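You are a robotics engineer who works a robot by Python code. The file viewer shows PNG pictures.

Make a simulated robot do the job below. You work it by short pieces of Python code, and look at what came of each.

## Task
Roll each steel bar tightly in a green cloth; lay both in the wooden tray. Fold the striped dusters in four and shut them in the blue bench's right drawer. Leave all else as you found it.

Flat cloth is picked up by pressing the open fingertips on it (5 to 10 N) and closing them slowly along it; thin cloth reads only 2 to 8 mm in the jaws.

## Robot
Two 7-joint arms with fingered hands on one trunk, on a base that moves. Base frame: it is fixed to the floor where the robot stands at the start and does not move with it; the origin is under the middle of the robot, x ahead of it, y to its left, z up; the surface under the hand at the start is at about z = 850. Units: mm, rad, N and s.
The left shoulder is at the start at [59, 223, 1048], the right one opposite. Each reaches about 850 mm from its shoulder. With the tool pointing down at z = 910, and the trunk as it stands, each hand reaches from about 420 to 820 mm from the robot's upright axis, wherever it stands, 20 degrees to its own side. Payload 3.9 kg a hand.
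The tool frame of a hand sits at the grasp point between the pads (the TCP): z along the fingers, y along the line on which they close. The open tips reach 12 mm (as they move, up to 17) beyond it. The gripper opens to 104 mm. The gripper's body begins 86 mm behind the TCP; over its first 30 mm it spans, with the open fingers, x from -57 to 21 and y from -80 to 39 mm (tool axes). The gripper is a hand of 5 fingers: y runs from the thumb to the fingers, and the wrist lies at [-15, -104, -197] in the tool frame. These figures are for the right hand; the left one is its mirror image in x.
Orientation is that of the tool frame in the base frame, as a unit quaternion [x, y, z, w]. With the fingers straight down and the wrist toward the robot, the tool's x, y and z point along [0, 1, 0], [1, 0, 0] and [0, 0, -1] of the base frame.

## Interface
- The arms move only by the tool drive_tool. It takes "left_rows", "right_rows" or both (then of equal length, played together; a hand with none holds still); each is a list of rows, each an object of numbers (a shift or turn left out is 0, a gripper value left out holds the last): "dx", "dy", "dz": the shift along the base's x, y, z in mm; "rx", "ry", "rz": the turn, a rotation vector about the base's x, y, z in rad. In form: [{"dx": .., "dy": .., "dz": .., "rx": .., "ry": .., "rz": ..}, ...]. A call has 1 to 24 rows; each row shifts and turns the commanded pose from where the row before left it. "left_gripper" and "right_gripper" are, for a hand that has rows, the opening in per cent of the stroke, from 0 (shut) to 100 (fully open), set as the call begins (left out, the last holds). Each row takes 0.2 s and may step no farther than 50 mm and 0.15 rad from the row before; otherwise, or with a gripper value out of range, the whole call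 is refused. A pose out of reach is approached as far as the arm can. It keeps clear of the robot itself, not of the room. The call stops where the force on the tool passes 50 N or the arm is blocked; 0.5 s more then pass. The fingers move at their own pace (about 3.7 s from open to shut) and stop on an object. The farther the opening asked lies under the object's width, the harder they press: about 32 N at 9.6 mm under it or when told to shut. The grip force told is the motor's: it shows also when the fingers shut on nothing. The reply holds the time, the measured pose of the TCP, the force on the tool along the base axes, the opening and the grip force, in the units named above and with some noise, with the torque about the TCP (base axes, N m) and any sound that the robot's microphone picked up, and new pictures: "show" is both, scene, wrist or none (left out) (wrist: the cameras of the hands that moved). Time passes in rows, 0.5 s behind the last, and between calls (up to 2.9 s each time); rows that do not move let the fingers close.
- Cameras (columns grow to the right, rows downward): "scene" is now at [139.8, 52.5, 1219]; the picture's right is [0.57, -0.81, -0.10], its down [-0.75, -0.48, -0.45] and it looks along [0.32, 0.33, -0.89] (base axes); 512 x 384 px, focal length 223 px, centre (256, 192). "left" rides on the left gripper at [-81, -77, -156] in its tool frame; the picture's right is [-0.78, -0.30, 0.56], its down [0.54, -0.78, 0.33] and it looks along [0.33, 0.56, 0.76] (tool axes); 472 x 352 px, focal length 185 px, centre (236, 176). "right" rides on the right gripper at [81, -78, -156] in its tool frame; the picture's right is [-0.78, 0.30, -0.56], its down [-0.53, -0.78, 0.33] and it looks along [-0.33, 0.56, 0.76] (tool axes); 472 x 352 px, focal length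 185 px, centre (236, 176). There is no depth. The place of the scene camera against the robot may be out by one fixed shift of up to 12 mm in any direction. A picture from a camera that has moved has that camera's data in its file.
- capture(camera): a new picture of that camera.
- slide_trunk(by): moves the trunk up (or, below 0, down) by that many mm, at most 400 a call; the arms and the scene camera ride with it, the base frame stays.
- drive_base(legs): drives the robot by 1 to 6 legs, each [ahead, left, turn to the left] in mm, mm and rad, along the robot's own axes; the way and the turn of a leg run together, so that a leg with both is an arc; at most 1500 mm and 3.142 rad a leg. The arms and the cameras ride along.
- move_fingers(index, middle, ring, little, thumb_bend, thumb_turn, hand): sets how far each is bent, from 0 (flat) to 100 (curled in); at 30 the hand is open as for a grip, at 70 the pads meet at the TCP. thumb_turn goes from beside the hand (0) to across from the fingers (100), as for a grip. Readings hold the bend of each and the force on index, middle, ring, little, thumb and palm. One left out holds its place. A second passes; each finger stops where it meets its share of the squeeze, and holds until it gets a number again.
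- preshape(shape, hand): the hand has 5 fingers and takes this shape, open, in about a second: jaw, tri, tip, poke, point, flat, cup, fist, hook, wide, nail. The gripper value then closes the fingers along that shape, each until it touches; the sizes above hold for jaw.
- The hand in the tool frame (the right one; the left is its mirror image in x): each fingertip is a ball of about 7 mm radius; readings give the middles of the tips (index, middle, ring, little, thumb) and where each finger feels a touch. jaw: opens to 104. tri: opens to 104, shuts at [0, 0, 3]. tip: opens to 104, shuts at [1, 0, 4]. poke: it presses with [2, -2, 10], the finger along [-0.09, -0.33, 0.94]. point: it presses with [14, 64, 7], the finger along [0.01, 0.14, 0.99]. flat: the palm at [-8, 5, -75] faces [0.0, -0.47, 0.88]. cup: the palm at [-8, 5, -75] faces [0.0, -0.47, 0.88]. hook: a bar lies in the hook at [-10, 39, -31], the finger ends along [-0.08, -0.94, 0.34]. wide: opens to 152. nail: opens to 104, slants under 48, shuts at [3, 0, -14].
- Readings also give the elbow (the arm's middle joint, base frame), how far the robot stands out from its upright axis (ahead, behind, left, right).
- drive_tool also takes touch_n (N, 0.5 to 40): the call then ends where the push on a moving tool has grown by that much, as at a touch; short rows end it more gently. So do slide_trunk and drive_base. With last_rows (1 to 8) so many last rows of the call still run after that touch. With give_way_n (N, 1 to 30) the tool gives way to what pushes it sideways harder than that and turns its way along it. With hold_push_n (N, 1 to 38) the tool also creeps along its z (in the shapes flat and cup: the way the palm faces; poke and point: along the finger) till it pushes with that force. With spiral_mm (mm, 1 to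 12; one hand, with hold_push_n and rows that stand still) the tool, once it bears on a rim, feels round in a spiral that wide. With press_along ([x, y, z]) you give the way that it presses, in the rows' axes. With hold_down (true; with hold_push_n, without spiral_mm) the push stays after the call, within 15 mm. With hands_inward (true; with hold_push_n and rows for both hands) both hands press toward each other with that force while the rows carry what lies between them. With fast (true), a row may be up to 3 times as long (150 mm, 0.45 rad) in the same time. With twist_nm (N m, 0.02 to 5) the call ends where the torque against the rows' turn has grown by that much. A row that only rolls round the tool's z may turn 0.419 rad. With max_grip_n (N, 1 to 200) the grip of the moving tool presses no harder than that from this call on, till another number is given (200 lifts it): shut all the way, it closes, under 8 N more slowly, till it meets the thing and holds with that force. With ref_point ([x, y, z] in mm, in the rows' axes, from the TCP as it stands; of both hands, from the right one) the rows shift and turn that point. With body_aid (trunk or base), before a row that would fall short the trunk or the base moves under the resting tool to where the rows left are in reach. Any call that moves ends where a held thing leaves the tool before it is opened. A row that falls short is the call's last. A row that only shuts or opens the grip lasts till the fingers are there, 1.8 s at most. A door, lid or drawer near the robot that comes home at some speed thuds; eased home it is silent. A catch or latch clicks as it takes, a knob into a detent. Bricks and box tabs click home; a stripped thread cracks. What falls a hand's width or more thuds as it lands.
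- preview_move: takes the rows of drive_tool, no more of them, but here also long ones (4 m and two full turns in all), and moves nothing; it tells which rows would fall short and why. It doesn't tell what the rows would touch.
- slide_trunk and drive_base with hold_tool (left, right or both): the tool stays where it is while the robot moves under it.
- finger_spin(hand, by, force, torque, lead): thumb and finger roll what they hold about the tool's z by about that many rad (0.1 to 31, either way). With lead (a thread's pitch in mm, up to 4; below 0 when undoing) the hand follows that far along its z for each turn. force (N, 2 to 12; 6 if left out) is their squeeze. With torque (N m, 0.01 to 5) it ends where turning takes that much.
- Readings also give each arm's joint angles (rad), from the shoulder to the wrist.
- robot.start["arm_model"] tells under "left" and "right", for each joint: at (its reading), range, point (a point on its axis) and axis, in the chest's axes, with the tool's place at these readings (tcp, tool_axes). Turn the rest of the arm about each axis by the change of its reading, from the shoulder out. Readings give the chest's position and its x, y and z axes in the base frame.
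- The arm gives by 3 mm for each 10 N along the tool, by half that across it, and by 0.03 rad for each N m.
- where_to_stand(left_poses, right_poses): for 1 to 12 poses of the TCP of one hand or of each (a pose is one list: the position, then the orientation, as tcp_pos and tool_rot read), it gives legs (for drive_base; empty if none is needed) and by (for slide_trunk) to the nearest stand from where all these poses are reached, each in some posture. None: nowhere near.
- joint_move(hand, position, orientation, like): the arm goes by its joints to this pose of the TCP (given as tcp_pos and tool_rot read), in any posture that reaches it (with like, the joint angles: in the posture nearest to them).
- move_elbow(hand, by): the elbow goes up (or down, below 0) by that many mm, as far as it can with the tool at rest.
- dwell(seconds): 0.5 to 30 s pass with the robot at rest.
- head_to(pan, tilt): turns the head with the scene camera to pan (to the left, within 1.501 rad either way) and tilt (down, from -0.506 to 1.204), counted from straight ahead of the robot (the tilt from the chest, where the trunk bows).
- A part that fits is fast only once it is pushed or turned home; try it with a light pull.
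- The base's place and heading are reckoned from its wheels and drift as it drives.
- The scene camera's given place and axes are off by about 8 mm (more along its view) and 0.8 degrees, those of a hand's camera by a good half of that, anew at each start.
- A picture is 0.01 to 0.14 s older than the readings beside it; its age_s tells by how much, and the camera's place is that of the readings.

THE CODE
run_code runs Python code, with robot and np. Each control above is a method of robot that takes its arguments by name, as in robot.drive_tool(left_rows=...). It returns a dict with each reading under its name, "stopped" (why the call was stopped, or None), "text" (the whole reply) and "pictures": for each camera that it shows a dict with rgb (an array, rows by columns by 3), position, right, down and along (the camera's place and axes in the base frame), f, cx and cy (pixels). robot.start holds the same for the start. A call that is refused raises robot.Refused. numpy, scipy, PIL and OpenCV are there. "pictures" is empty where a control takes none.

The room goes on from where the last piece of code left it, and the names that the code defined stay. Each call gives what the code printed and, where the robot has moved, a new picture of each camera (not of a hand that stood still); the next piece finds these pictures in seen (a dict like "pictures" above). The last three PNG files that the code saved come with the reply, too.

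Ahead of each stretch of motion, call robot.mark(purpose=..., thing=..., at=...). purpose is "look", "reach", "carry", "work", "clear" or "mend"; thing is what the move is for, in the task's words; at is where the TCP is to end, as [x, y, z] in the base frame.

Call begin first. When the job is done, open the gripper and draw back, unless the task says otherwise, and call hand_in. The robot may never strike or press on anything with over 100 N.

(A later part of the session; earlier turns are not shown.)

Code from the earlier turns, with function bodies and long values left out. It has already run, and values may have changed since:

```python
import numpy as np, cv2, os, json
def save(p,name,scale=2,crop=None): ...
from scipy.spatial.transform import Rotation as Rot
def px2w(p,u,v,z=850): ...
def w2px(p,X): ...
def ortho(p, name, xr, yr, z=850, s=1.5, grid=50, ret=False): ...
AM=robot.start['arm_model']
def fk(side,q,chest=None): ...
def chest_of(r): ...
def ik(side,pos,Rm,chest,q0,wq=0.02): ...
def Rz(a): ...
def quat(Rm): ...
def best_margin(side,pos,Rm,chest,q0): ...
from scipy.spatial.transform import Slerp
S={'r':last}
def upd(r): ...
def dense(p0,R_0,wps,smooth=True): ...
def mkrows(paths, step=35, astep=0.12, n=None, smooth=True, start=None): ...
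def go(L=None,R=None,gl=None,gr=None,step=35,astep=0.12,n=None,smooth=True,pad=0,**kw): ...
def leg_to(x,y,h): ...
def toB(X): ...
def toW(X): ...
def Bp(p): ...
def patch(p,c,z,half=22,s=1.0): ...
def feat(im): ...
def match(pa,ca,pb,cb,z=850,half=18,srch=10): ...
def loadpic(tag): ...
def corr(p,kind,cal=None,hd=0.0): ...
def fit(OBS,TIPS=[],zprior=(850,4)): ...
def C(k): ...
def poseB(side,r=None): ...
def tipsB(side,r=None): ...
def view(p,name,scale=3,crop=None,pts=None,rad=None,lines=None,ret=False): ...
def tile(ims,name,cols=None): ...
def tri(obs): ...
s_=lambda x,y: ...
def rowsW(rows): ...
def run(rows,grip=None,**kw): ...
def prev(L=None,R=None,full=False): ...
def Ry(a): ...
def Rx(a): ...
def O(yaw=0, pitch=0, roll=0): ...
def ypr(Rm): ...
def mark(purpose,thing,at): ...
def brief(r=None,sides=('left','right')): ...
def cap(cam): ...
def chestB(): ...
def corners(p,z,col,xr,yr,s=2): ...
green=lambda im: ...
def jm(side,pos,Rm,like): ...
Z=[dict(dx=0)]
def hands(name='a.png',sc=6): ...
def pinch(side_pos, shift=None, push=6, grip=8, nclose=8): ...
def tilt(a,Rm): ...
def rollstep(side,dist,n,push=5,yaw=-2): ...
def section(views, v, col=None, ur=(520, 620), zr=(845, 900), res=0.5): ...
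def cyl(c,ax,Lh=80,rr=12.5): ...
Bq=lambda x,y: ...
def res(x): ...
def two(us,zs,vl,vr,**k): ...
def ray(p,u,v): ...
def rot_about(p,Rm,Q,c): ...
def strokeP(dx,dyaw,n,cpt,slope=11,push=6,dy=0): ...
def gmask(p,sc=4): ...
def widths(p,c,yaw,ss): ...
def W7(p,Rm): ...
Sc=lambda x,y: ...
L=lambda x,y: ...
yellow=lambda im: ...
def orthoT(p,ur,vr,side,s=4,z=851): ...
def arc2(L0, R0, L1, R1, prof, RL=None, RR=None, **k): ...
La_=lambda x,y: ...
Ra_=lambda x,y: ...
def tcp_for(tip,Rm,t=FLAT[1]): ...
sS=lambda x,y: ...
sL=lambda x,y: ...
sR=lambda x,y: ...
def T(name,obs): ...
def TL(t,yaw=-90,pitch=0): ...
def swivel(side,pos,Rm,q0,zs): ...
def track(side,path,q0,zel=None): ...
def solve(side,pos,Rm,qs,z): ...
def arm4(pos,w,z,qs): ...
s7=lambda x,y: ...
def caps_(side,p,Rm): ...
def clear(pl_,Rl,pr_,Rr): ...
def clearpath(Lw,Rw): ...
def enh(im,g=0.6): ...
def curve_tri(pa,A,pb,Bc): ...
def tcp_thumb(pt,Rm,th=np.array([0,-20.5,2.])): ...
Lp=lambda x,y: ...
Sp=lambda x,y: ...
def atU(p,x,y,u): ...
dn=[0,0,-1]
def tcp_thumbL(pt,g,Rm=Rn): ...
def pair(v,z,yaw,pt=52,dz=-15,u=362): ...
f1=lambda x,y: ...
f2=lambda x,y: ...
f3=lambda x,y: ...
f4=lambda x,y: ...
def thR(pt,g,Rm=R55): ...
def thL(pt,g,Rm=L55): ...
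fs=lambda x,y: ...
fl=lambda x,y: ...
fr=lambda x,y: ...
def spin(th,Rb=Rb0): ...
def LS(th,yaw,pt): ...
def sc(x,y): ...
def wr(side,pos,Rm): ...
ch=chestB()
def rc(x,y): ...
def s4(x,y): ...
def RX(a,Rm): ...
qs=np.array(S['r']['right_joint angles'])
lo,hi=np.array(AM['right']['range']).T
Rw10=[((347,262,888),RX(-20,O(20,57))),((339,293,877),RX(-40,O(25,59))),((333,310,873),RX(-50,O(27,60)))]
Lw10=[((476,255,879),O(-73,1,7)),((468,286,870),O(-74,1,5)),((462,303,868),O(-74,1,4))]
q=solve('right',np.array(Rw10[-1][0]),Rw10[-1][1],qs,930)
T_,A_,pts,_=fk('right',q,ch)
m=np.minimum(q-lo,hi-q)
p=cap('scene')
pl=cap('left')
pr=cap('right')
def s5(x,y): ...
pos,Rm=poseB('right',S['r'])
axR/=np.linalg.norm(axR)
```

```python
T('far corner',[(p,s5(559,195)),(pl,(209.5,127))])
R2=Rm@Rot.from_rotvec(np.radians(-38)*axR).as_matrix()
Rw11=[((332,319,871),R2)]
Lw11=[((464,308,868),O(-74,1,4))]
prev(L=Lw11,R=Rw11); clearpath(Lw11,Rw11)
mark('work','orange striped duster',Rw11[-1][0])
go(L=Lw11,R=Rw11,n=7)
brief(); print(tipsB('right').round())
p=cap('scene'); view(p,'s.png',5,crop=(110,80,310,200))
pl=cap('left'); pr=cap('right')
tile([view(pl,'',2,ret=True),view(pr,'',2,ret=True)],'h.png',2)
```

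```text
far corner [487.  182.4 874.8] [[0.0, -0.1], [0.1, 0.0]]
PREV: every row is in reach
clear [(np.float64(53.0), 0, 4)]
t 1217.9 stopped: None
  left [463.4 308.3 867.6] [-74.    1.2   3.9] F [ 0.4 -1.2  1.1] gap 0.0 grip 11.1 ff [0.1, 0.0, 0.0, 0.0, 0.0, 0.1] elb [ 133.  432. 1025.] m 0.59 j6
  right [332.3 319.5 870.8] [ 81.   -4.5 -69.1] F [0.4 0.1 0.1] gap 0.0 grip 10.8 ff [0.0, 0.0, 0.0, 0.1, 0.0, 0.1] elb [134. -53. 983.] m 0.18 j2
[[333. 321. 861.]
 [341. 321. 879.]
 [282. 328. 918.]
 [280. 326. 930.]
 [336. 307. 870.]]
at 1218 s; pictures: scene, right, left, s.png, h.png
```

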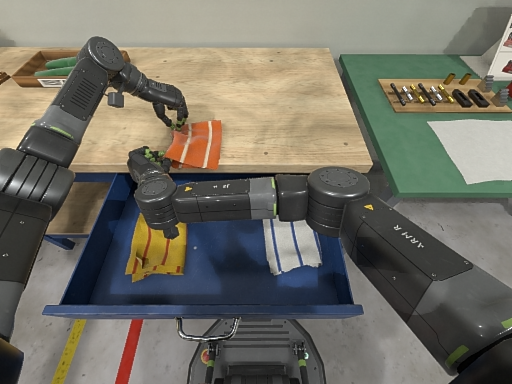

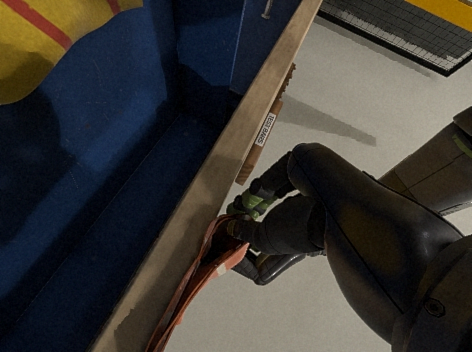

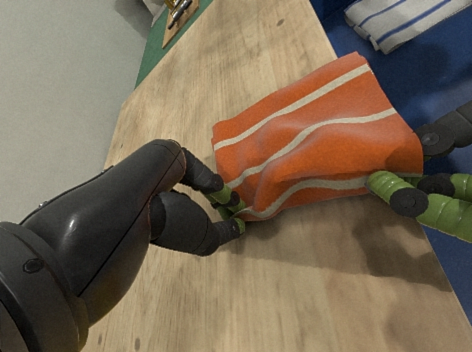

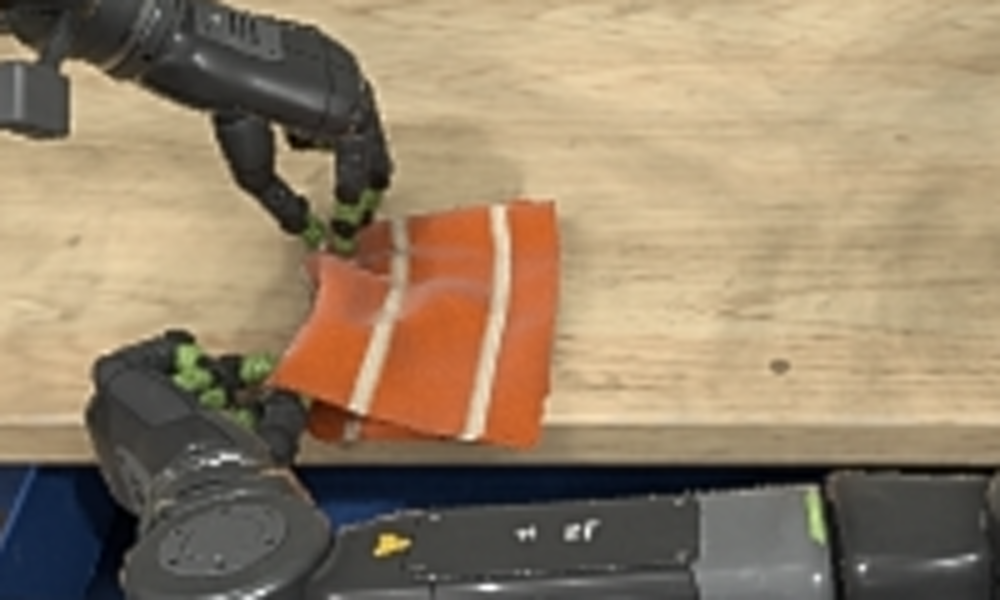

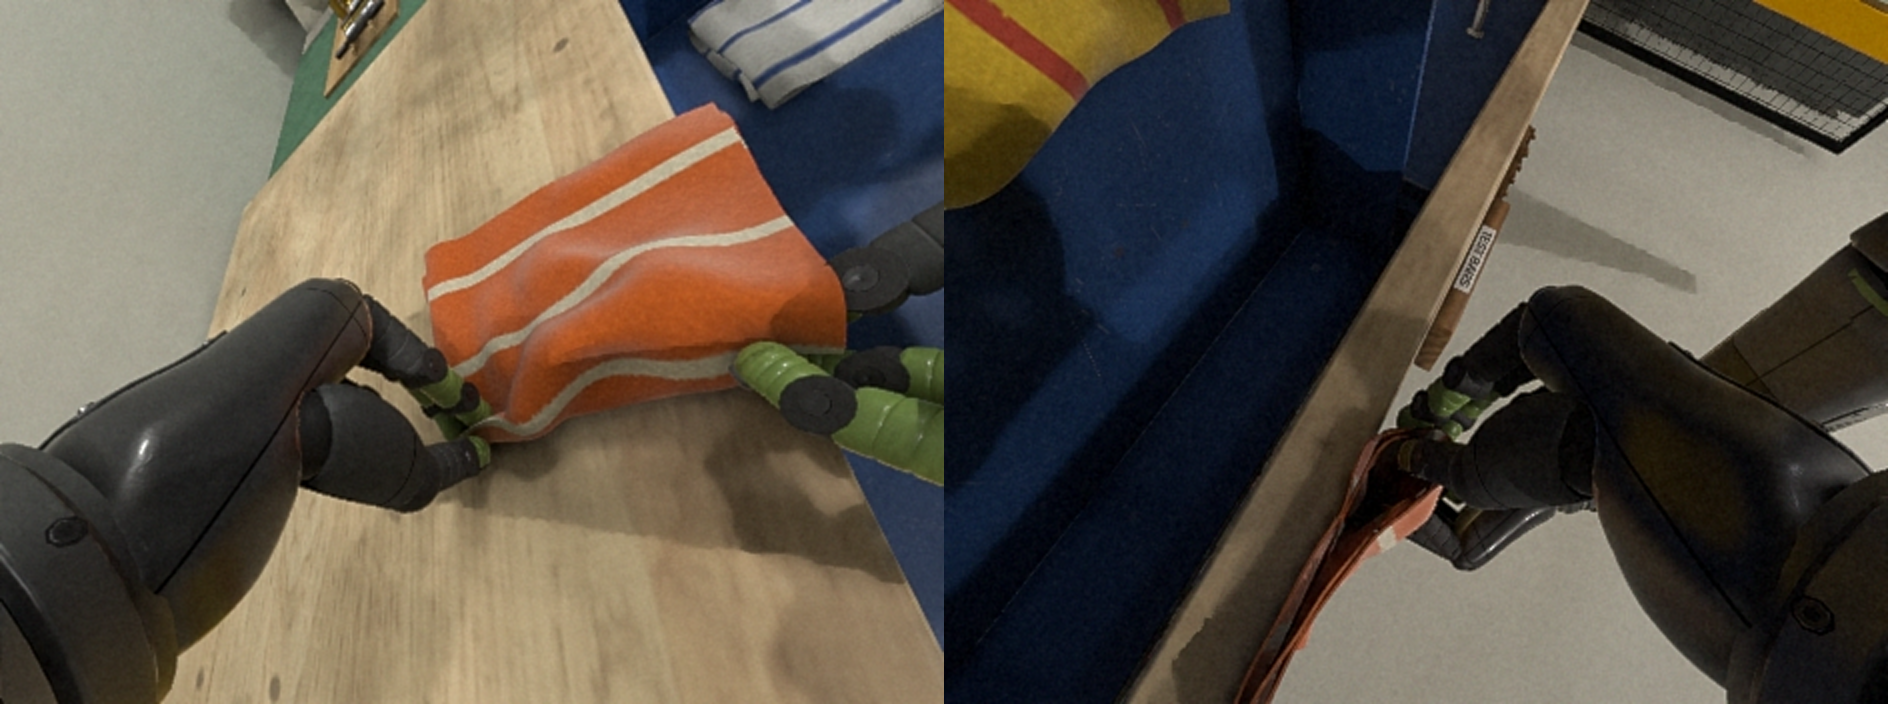

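```python
pos,Rm=poseB('right',S['r'])
Rw12=[((312,322,870),Rm),((290,324,870),Rm),((272,318,874),Rm)]
prev(R=Rw12)
mark('clear','orange striped duster',Rw12[-1][0])
run({'right':Z*3},{'right':16})
go(R=Rw12,step=12)
brief()
p=cap('scene'); view(p,'s.png',5,crop=(110,80,310,200))
pl=cap('left'); pr=cap('right')
tile([view(pl,'',2,ret=True),view(pr,'',2,ret=True)],'h.png',2)
```

```text
PREV: every row is in reach
t 1221.0 stopped: None
  left [463.7 307.9 867.6] [-74.    1.1   4. ] F [ 0.5 -0.7  0.8] gap 0.0 grip 10.7 ff [0.1, 0.0, 0.0, 0.0, 0.0, 0.0] elb [ 133.  431. 1025.] m 0.59 j6
  right [271.8 317.3 873.6] [ 80.9  -4.4 -69.1] F [0.6 0.1 0.1] gap 18.0 grip 0.0 ff [0.1, 0.0, 0.1, 0.0, 0.1, 0.0] elb [119. -53. 955.] m 0.18 j2
at 1221 s; pictures: scene, right, s.png, h.png
```

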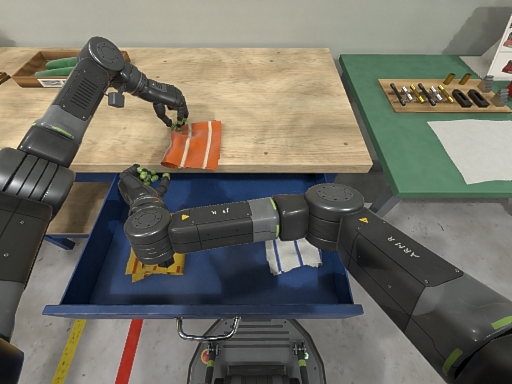

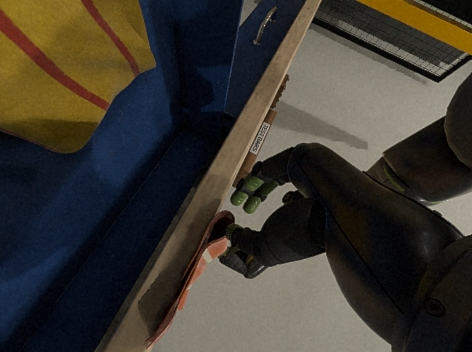

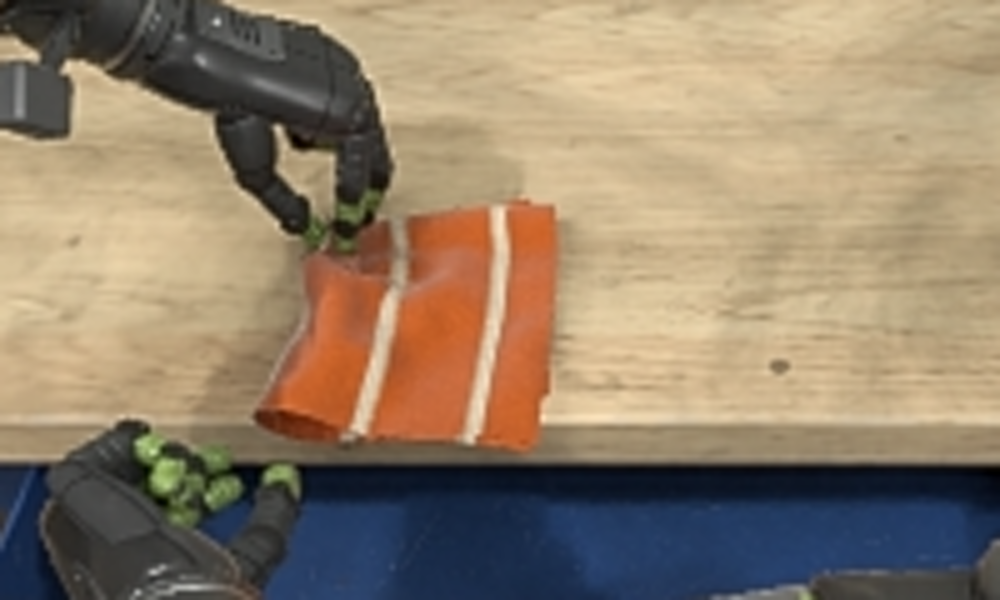

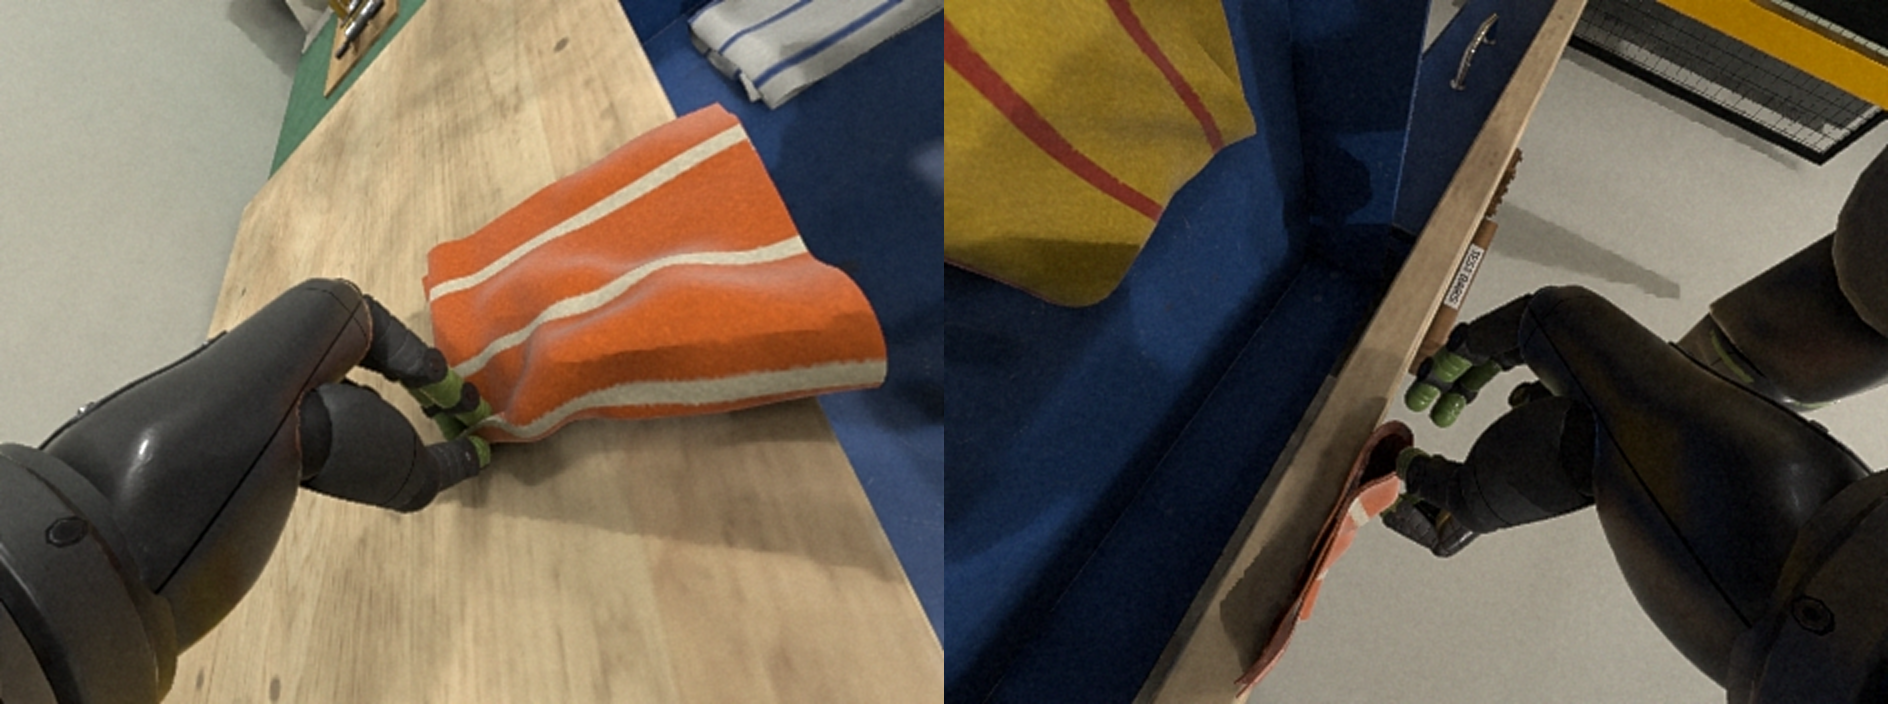

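```python
RN=O(18,55)
pre=thR((292,255,816),47,RN)
pos,Rm=poseB('right',S['r'])
sl=Slerp([0,1],Rot.from_matrix([Rm,RN]))
Rw13=[((272,305,874),sl(0.2).as_matrix()),((275,285,868),sl(0.55).as_matrix()),((288,266,855),sl(0.85).as_matrix()),(pre,RN)]
Lw13=[((466,330,871),O(-74,1,4)),((462,350,890),O(-70,3,3)),((440,375,930),O(-55,8)),((410,400,960),O(-35,15))]
prev(L=Lw13,R=Rw13); clearpath(Lw13,Rw13)
mark('clear','orange striped duster',Lw13[-1][0])
go(L=[((465,316,868),O(-74,1,4))],gl=18,n=3)
go(L=Lw13,R=Rw13,gr=46,step=22)
brief(); print(tipsB('right').round())
p=cap('scene'); view(p,'s.png',5,crop=(110,80,310,200))
pl=cap('left'); pr=cap('right')
tile([view(pl,'',2,ret=True),view(pr,'',2,ret=True)],'h.png',2)
```

```text
PREV: every row is in reach
clear [(np.float64(120.1), 0, 4), (np.float64(118.5), 0, 4), (np.float64(125.5), 0, 4), (np.float64(151.1), 6, 4)]
t 1225.5 stopped: None
  left [410.1 400.4 959.7] [-35.1  14.5   0. ] F [ 1.1 -0.5 -0.8] gap 17.3 grip 0.0 ff [0.0, 0.0, 0.0, 0.1, 0.0, 0.0] elb [  21.  560. 1012.] m 0.88 j6
  right [307.4 259.8 842. ] [18.  54.9  0. ] F [ 0.4  0.3 -0.3] gap 46.2 grip 0.0 ff [0.0, 0.0, 0.0, 0.1, 0.0, 0.0] elb [  55. -124.  860.] m 0.40 j2
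[[325. 275. 865.]
 [331. 257. 865.]
 [268. 221. 868.]
 [266. 208. 872.]
 [292. 254. 814.]]
at 1226 s; pictures: scene, right, left, s.png, h.png
```

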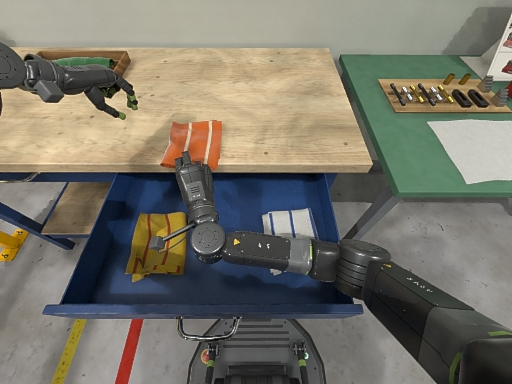

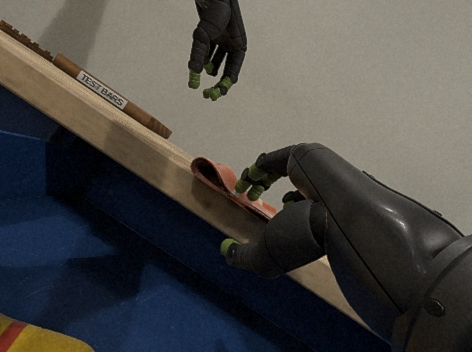

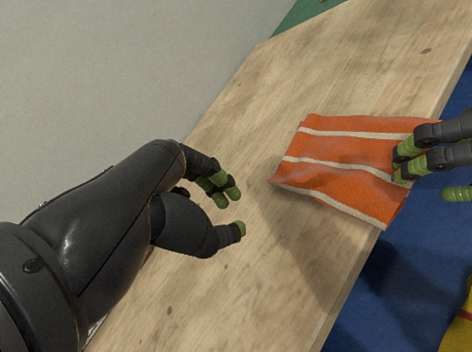

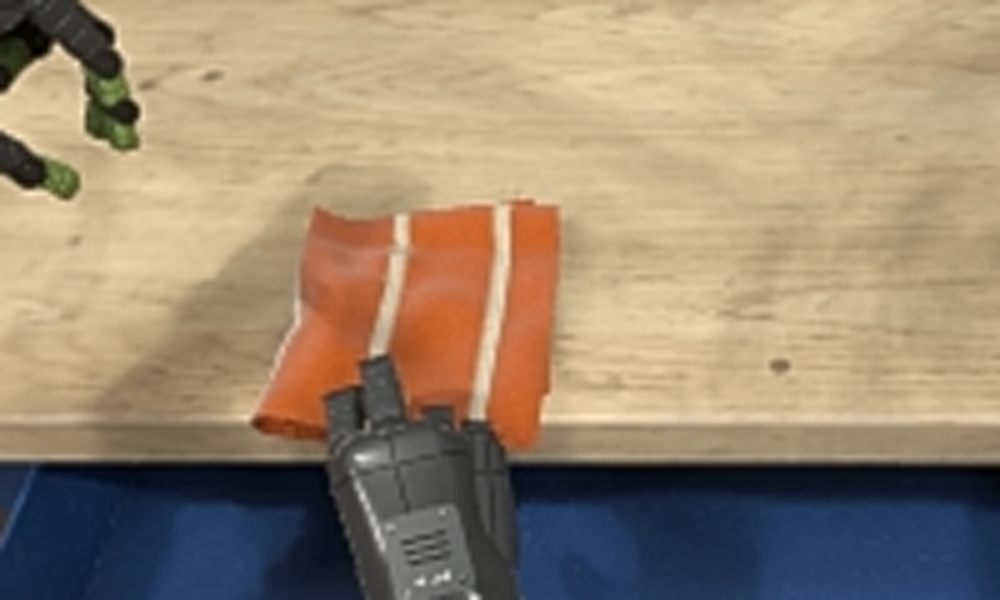

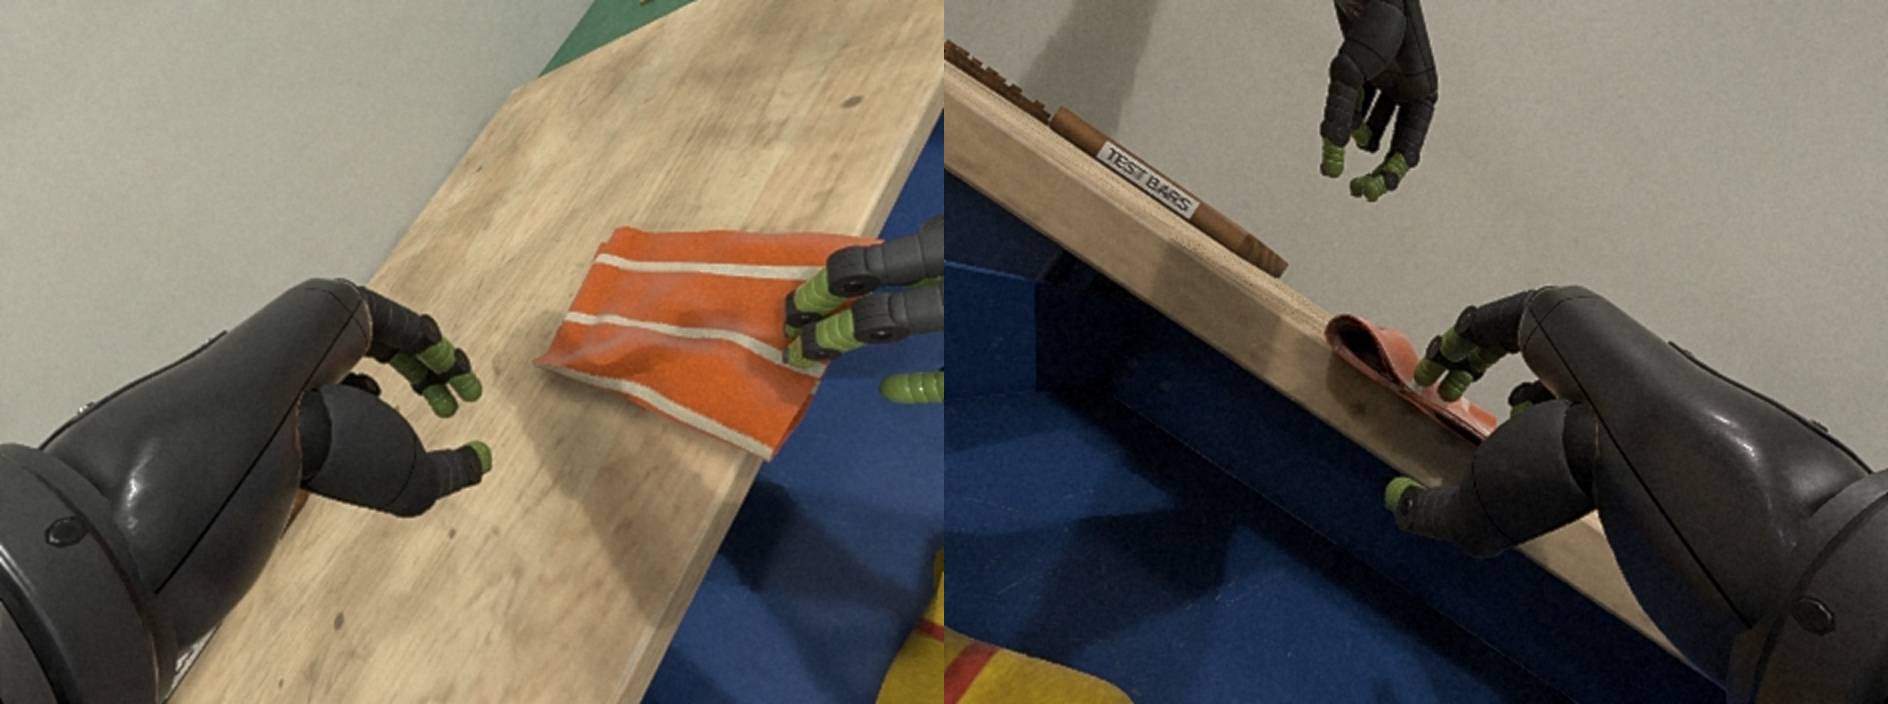

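```python
view(pl,'a.png',6,crop=(330,100,472,245)); view(pr,'b.png',8,crop=(175,140,295,250))
for xy in [(386,231),(400,205),(411,187),(441,121)]: print(xy,px2w(pl,*xy,852).round(),px2w(pl,*xy,860).round())
T('loop',[(p,s5(253,421)),(pr,(192,164))])
```

```text
(386, 231) [317. 330. 852.] [315. 332. 860.]
(400, 205) [316. 298. 852.] [314. 301. 860.]
(411, 187) [314. 275. 852.] [313. 279. 860.]
(441, 121) [317. 185. 852.] [315. 192. 860.]
loop [323.3 332.3 858. ] [[0.5, 0.0], [-0.7, -0.9]]
at 1226 s; pictures: a.png, b.png
```

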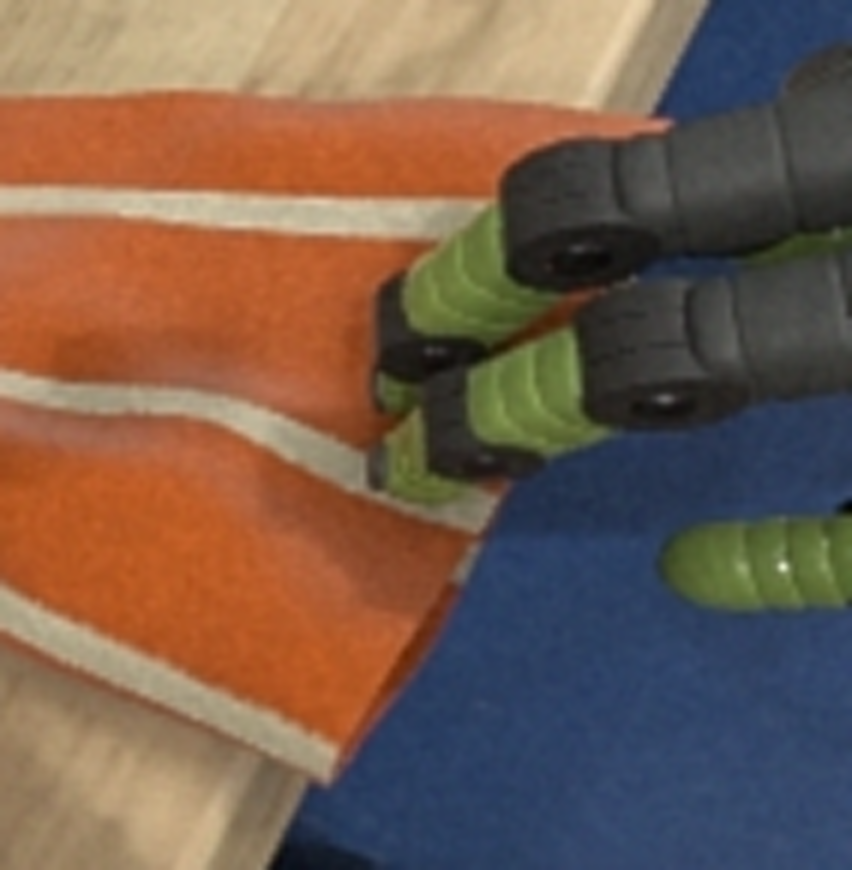

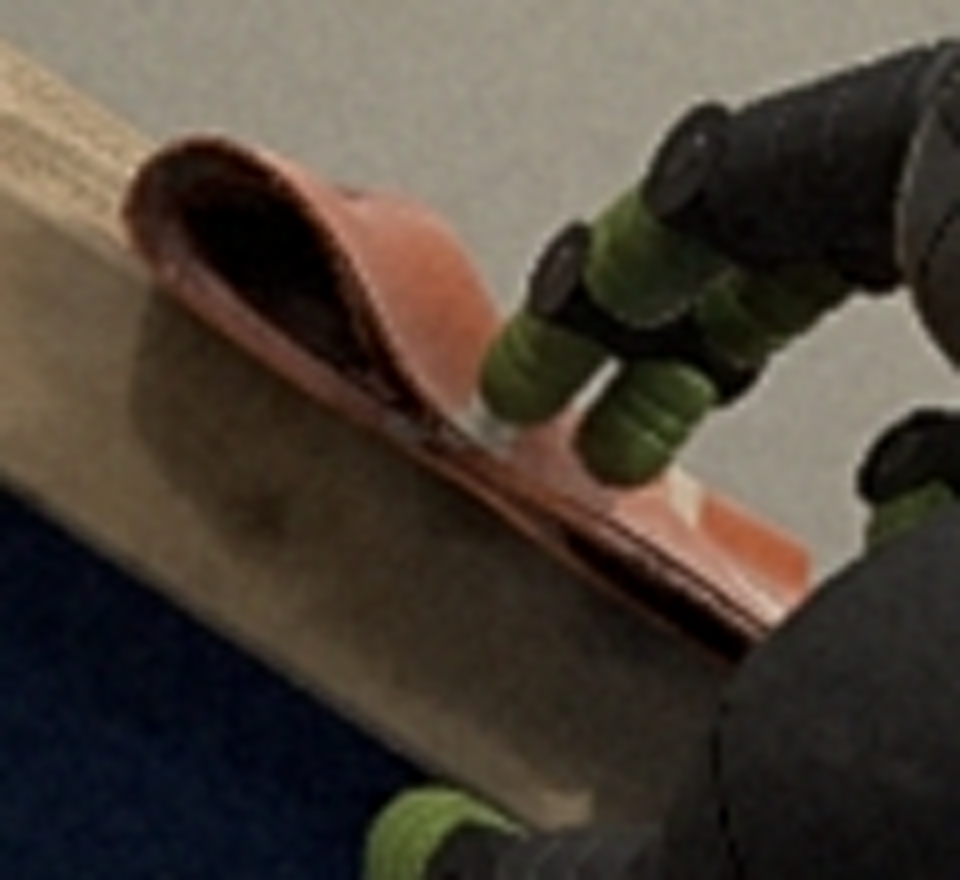

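```python
pos,Rm=poseB('right',S['r'])
mark('reach','orange striped duster',pos+[20,-6,-2])
go(R=[(pos+[10,-3,3],RN),(pos+[20,-6,0],RN)],n=3)
run({'right':Z*4},hold_push_n=3.5,press_along=dn)
brief(sides=['right'])
mark('work','orange striped duster',pos+[8,-6,-4])
run({'right':[dict(dx=-3)]*4+Z},hold_push_n=3.5,press_along=dn)
brief(sides=['right']); print(tipsB('right').round())
pl=cap('left'); pr=cap('right')
view(pl,'a.png',4,crop=(250,100,472,255)); view(pr,'b.png',8,crop=(175,140,295,250))
```

```text
t 1227.8 stopped: None
  right [326.4 254.5 836.7] [18.1 55.  -0.3] F [ 0.2 -0.4  0.8] gap 46.6 grip 0.0 ff [0.0, 0.0, 0.1, 0.0, 0.0, 0.0] elb [  58. -126.  863.] m 0.41 j2
t 1229.4 stopped: None
  right [315.2 254.2 835.2] [18.1 55.2 -0.2] F [ 0.  -0.4  4.8] gap 47.9 grip 0.0 ff [0.0, 0.1, 0.0, 0.0, 0.0, 0.0] elb [  53. -128.  858.] m 0.41 j2
[[334. 270. 859.]
 [340. 253. 859.]
 [276. 215. 861.]
 [273. 202. 865.]
 [300. 249. 807.]]
at 1230 s; pictures: scene, right, a.png, b.png
```

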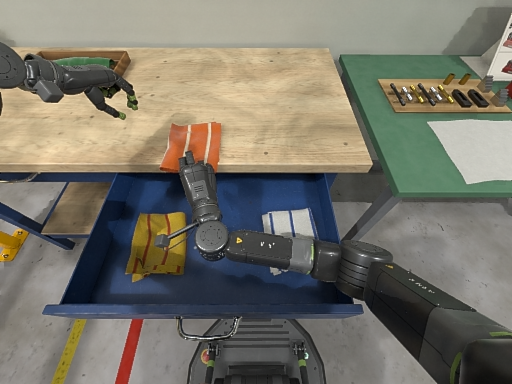

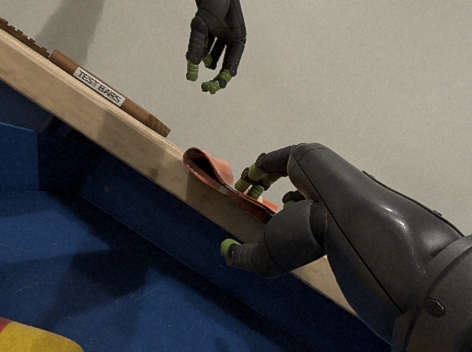

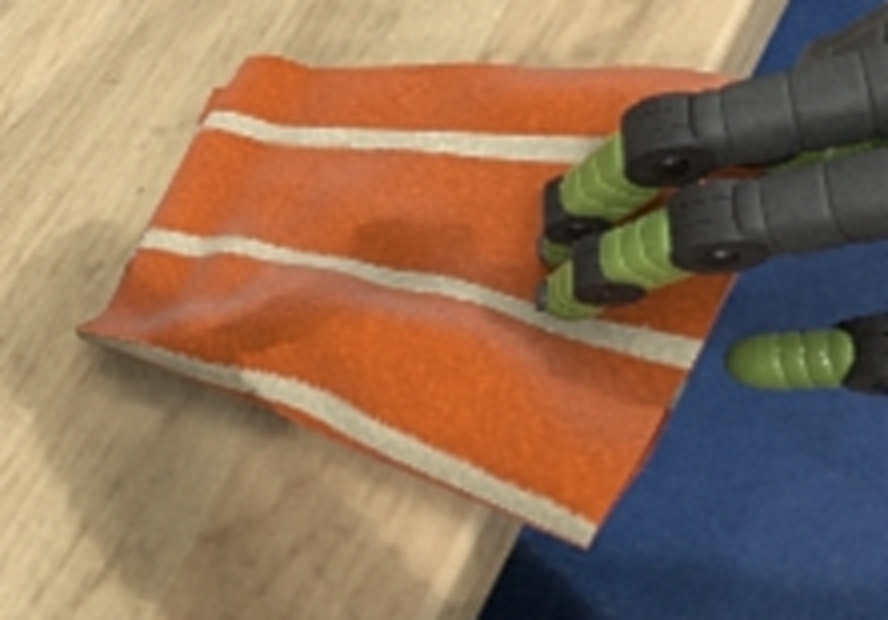

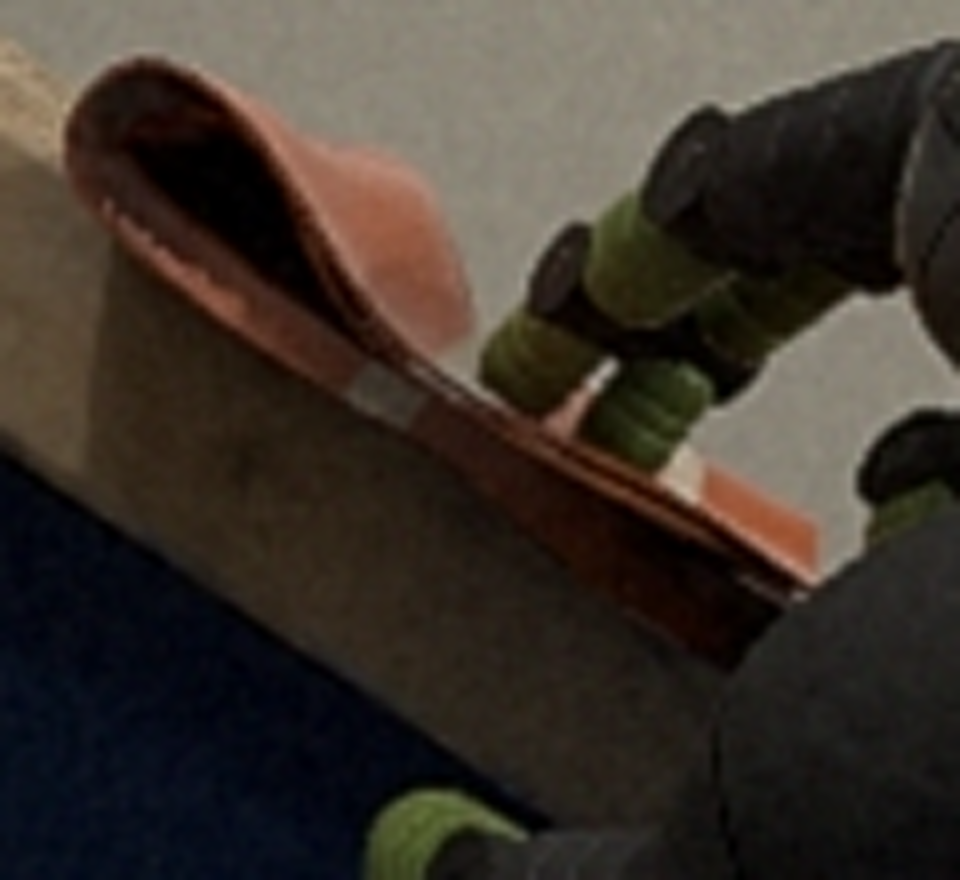

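```python
print(px2w(pl,250+700/4,100+355/4,856).round())
pts=[(305,249,816),(314,249,825),(317.5,249,834),(317.5,249,850),(321,249,860)]
Rw7=[(thR(q,47.5,RN),RN) for q in pts]
prev(R=Rw7)
mark('reach','orange striped duster',Rw7[-1][0])
go(R=Rw7,step=7,smooth=False)
brief(sides=['right']); print(tipsB('right').round())
pl=cap('left'); pr=cap('right')
view(pl,'a.png',4,crop=(250,100,472,255)); view(pr,'b.png',7,crop=(165,160,305,290))
```

```text
[303. 276. 856.]
PREV: every row is in reach
t 1236.3 stopped: None
  right [335.8 254.3 884.9] [18.1 54.9 -0.2] F [ 0.2 -0.  -0.2] gap 46.9 grip 0.0 ff [0.1, 0.1, 0.1, 0.1, 0.1, 0.0] elb [  73. -126.  876.] m 0.40 j2
[[353. 270. 907.]
 [358. 253. 908.]
 [297. 215. 911.]
 [294. 202. 915.]
 [321. 249. 857.]]
at 1236 s; pictures: scene, right, a.png, b.png
```

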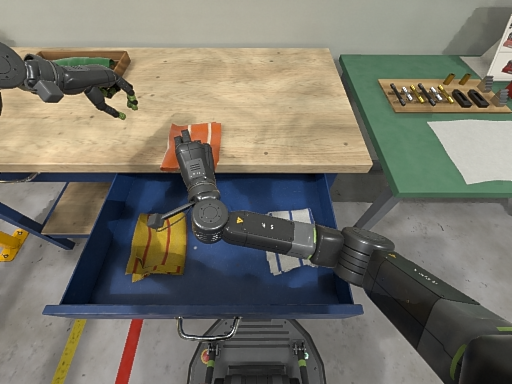

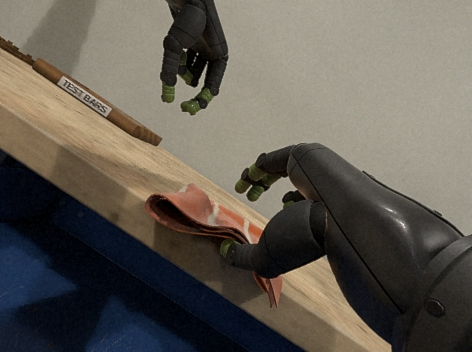

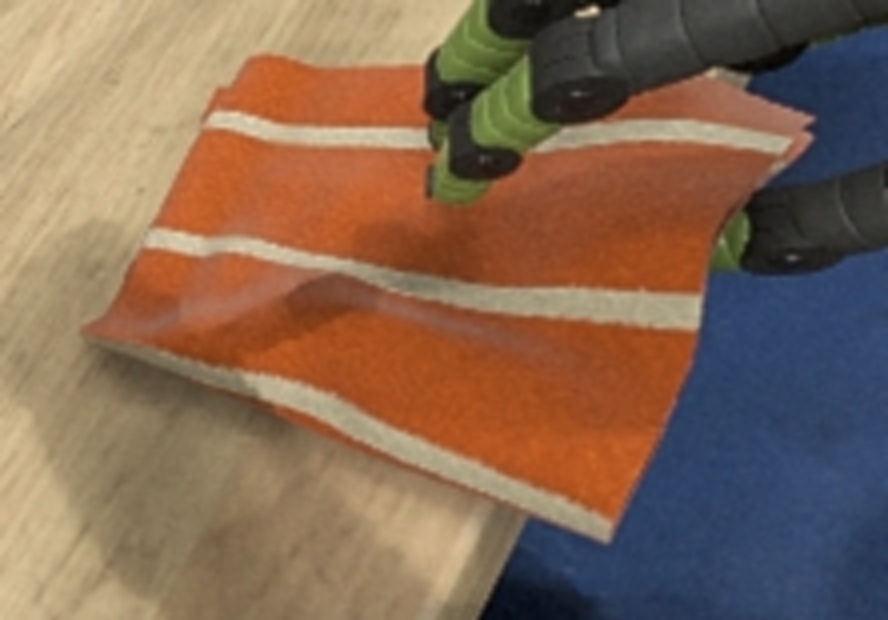

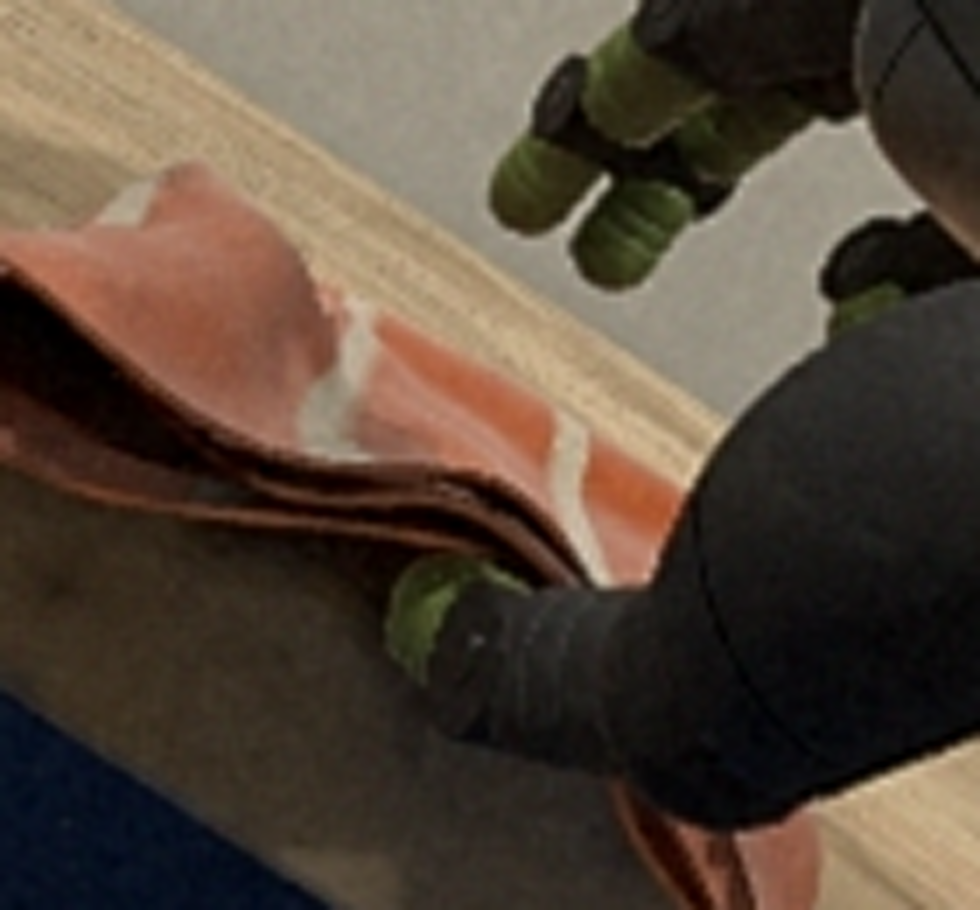

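```python
a=poseB('right',S['r'])[0]; b=thR((329,249,865),0,RN)
mark('reach','orange striped duster',b)
d=(b-a)
rows=[dict(dx=0,dz=2)]+[dict(dx=d[0]/8,dy=d[1]/8,dz=(d[2]-2)/8)]*8+Z*2
run({'right':rows},{'right':0},max_grip_n=12)
brief(sides=['right']); print(tipsB('right').round())
pl=cap('left'); pr=cap('right')
view(pl,'a.png',4,crop=(250,100,472,255)); view(pr,'b.png',7,crop=(165,160,305,290))
```

```text
t 1239.0 stopped: None
  right [331.8 249.8 872.7] [18.1 54.9 -0.2] F [0.3 0.2 0. ] gap 0.0 grip 11.9 ff [0.0, 0.1, 0.0, 0.0, 0.0, 0.0] elb [  66. -130.  870.] m 0.42 j2
[[334. 260. 873.]
 [341. 241. 872.]
 [290. 210. 901.]
 [287. 198. 904.]
 [328. 248. 861.]]
at 1240 s; pictures: scene, right, a.png, b.png
```

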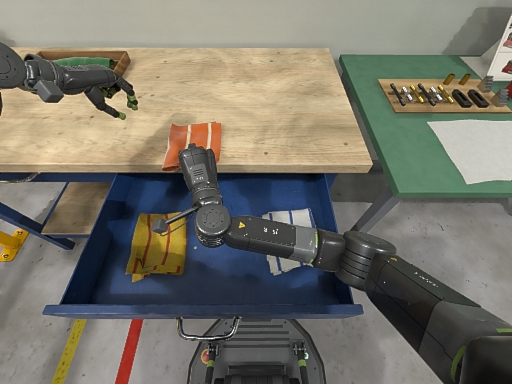

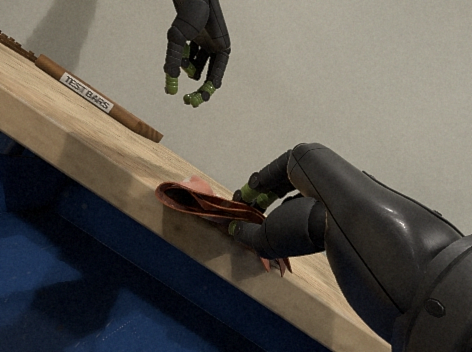

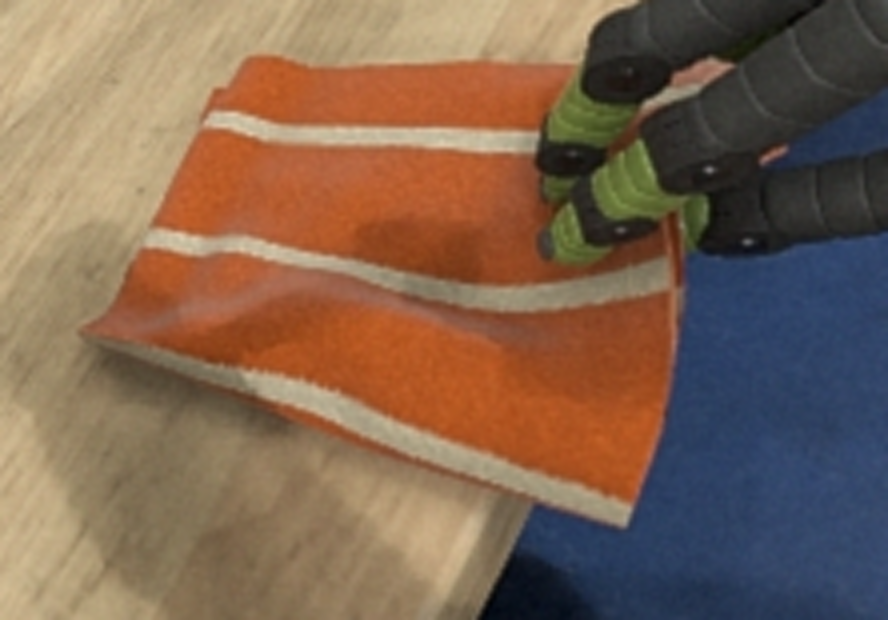

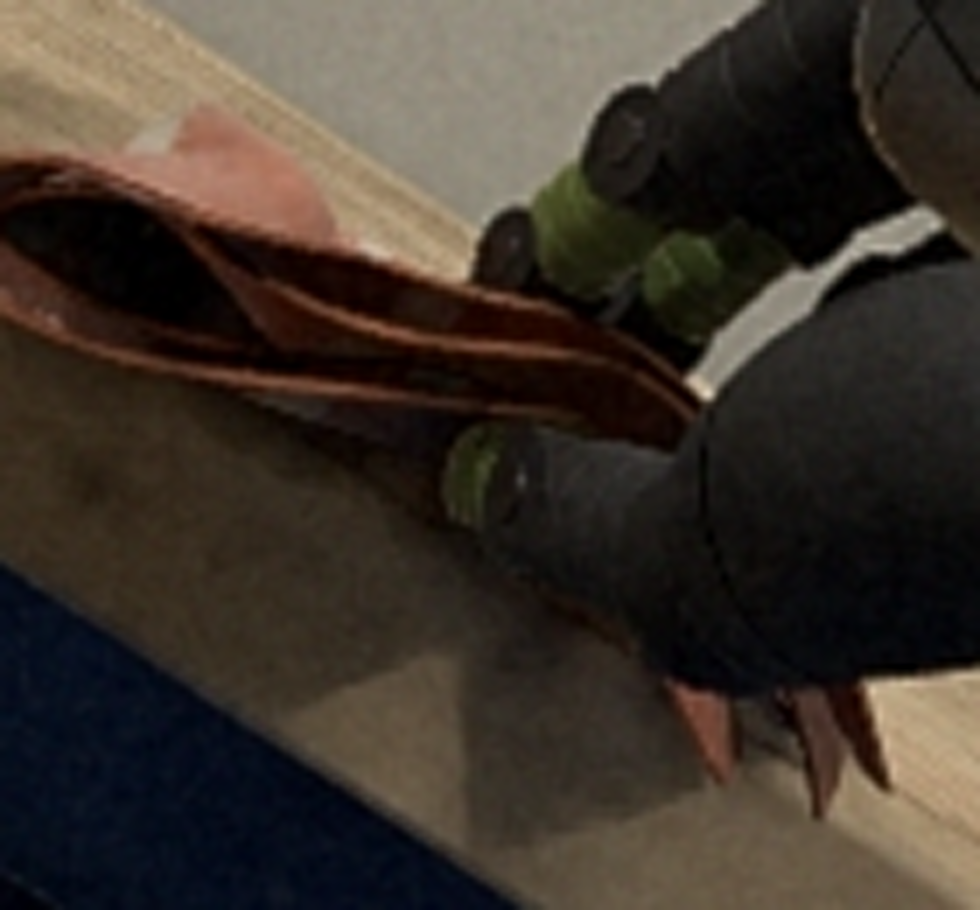

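```python
Rw14=[((338,248,900),O(18,51)),((346,243,937),O(17,43)),((352,230,987),O(15,26)),((345,205,1025),O(12,12))]
prev(R=Rw14)
mark('carry','orange striped duster',(213,205,1025))
go(R=Rw14,step=25)
brief(sides=['right'])
r=upd(robot.drive_base(legs=[[-132,0,0]]))
brief(); print(toB(list(S['r']['robot x, y, heading'][:2])+[0]))
p=cap('scene'); view(p,'s.png',4,crop=(100,80,356,272))
pl=cap('left'); pr=cap('right')
tile([view(pl,'',2,ret=True),view(pr,'',2,ret=True)],'h.png',2)
```

```text
PREV: every row is in reach
t 1242.1 stopped: None
  right [ 344.8  204.6 1025. ] [12.1 11.8 -0.1] F [ 0.3 -0.2 -0.3] gap 0.0 grip 12.1 ff [0.0, 0.0, 0.1, 0.0, 0.0, 0.0] elb [ 171. -113. 1067.] m 0.33 j6
t 1244.3 stopped: None
  left [277.8 400.9 959.3] [-35.2  14.5   0. ] F [ 0.7 -0.4  0.1] gap 17.3 grip 0.0 ff [0.1, 0.0, 0.0, 0.0, 0.0, 0.0] elb [-112.  559. 1012.] m 0.88 j6
  right [ 212.6  205.3 1024.8] [12.1 11.8 -0.1] F [ 0.   0.2 -0.7] gap 0.0 grip 11.9 ff [0.0, 0.0, 0.1, 0.0, 0.0, 0.0] elb [  38. -113. 1067.] m 0.33 j6
[-323.03815334   75.4191719     0.        ]
at 1246 s; pictures: scene, right, left, s.png, h.png
```

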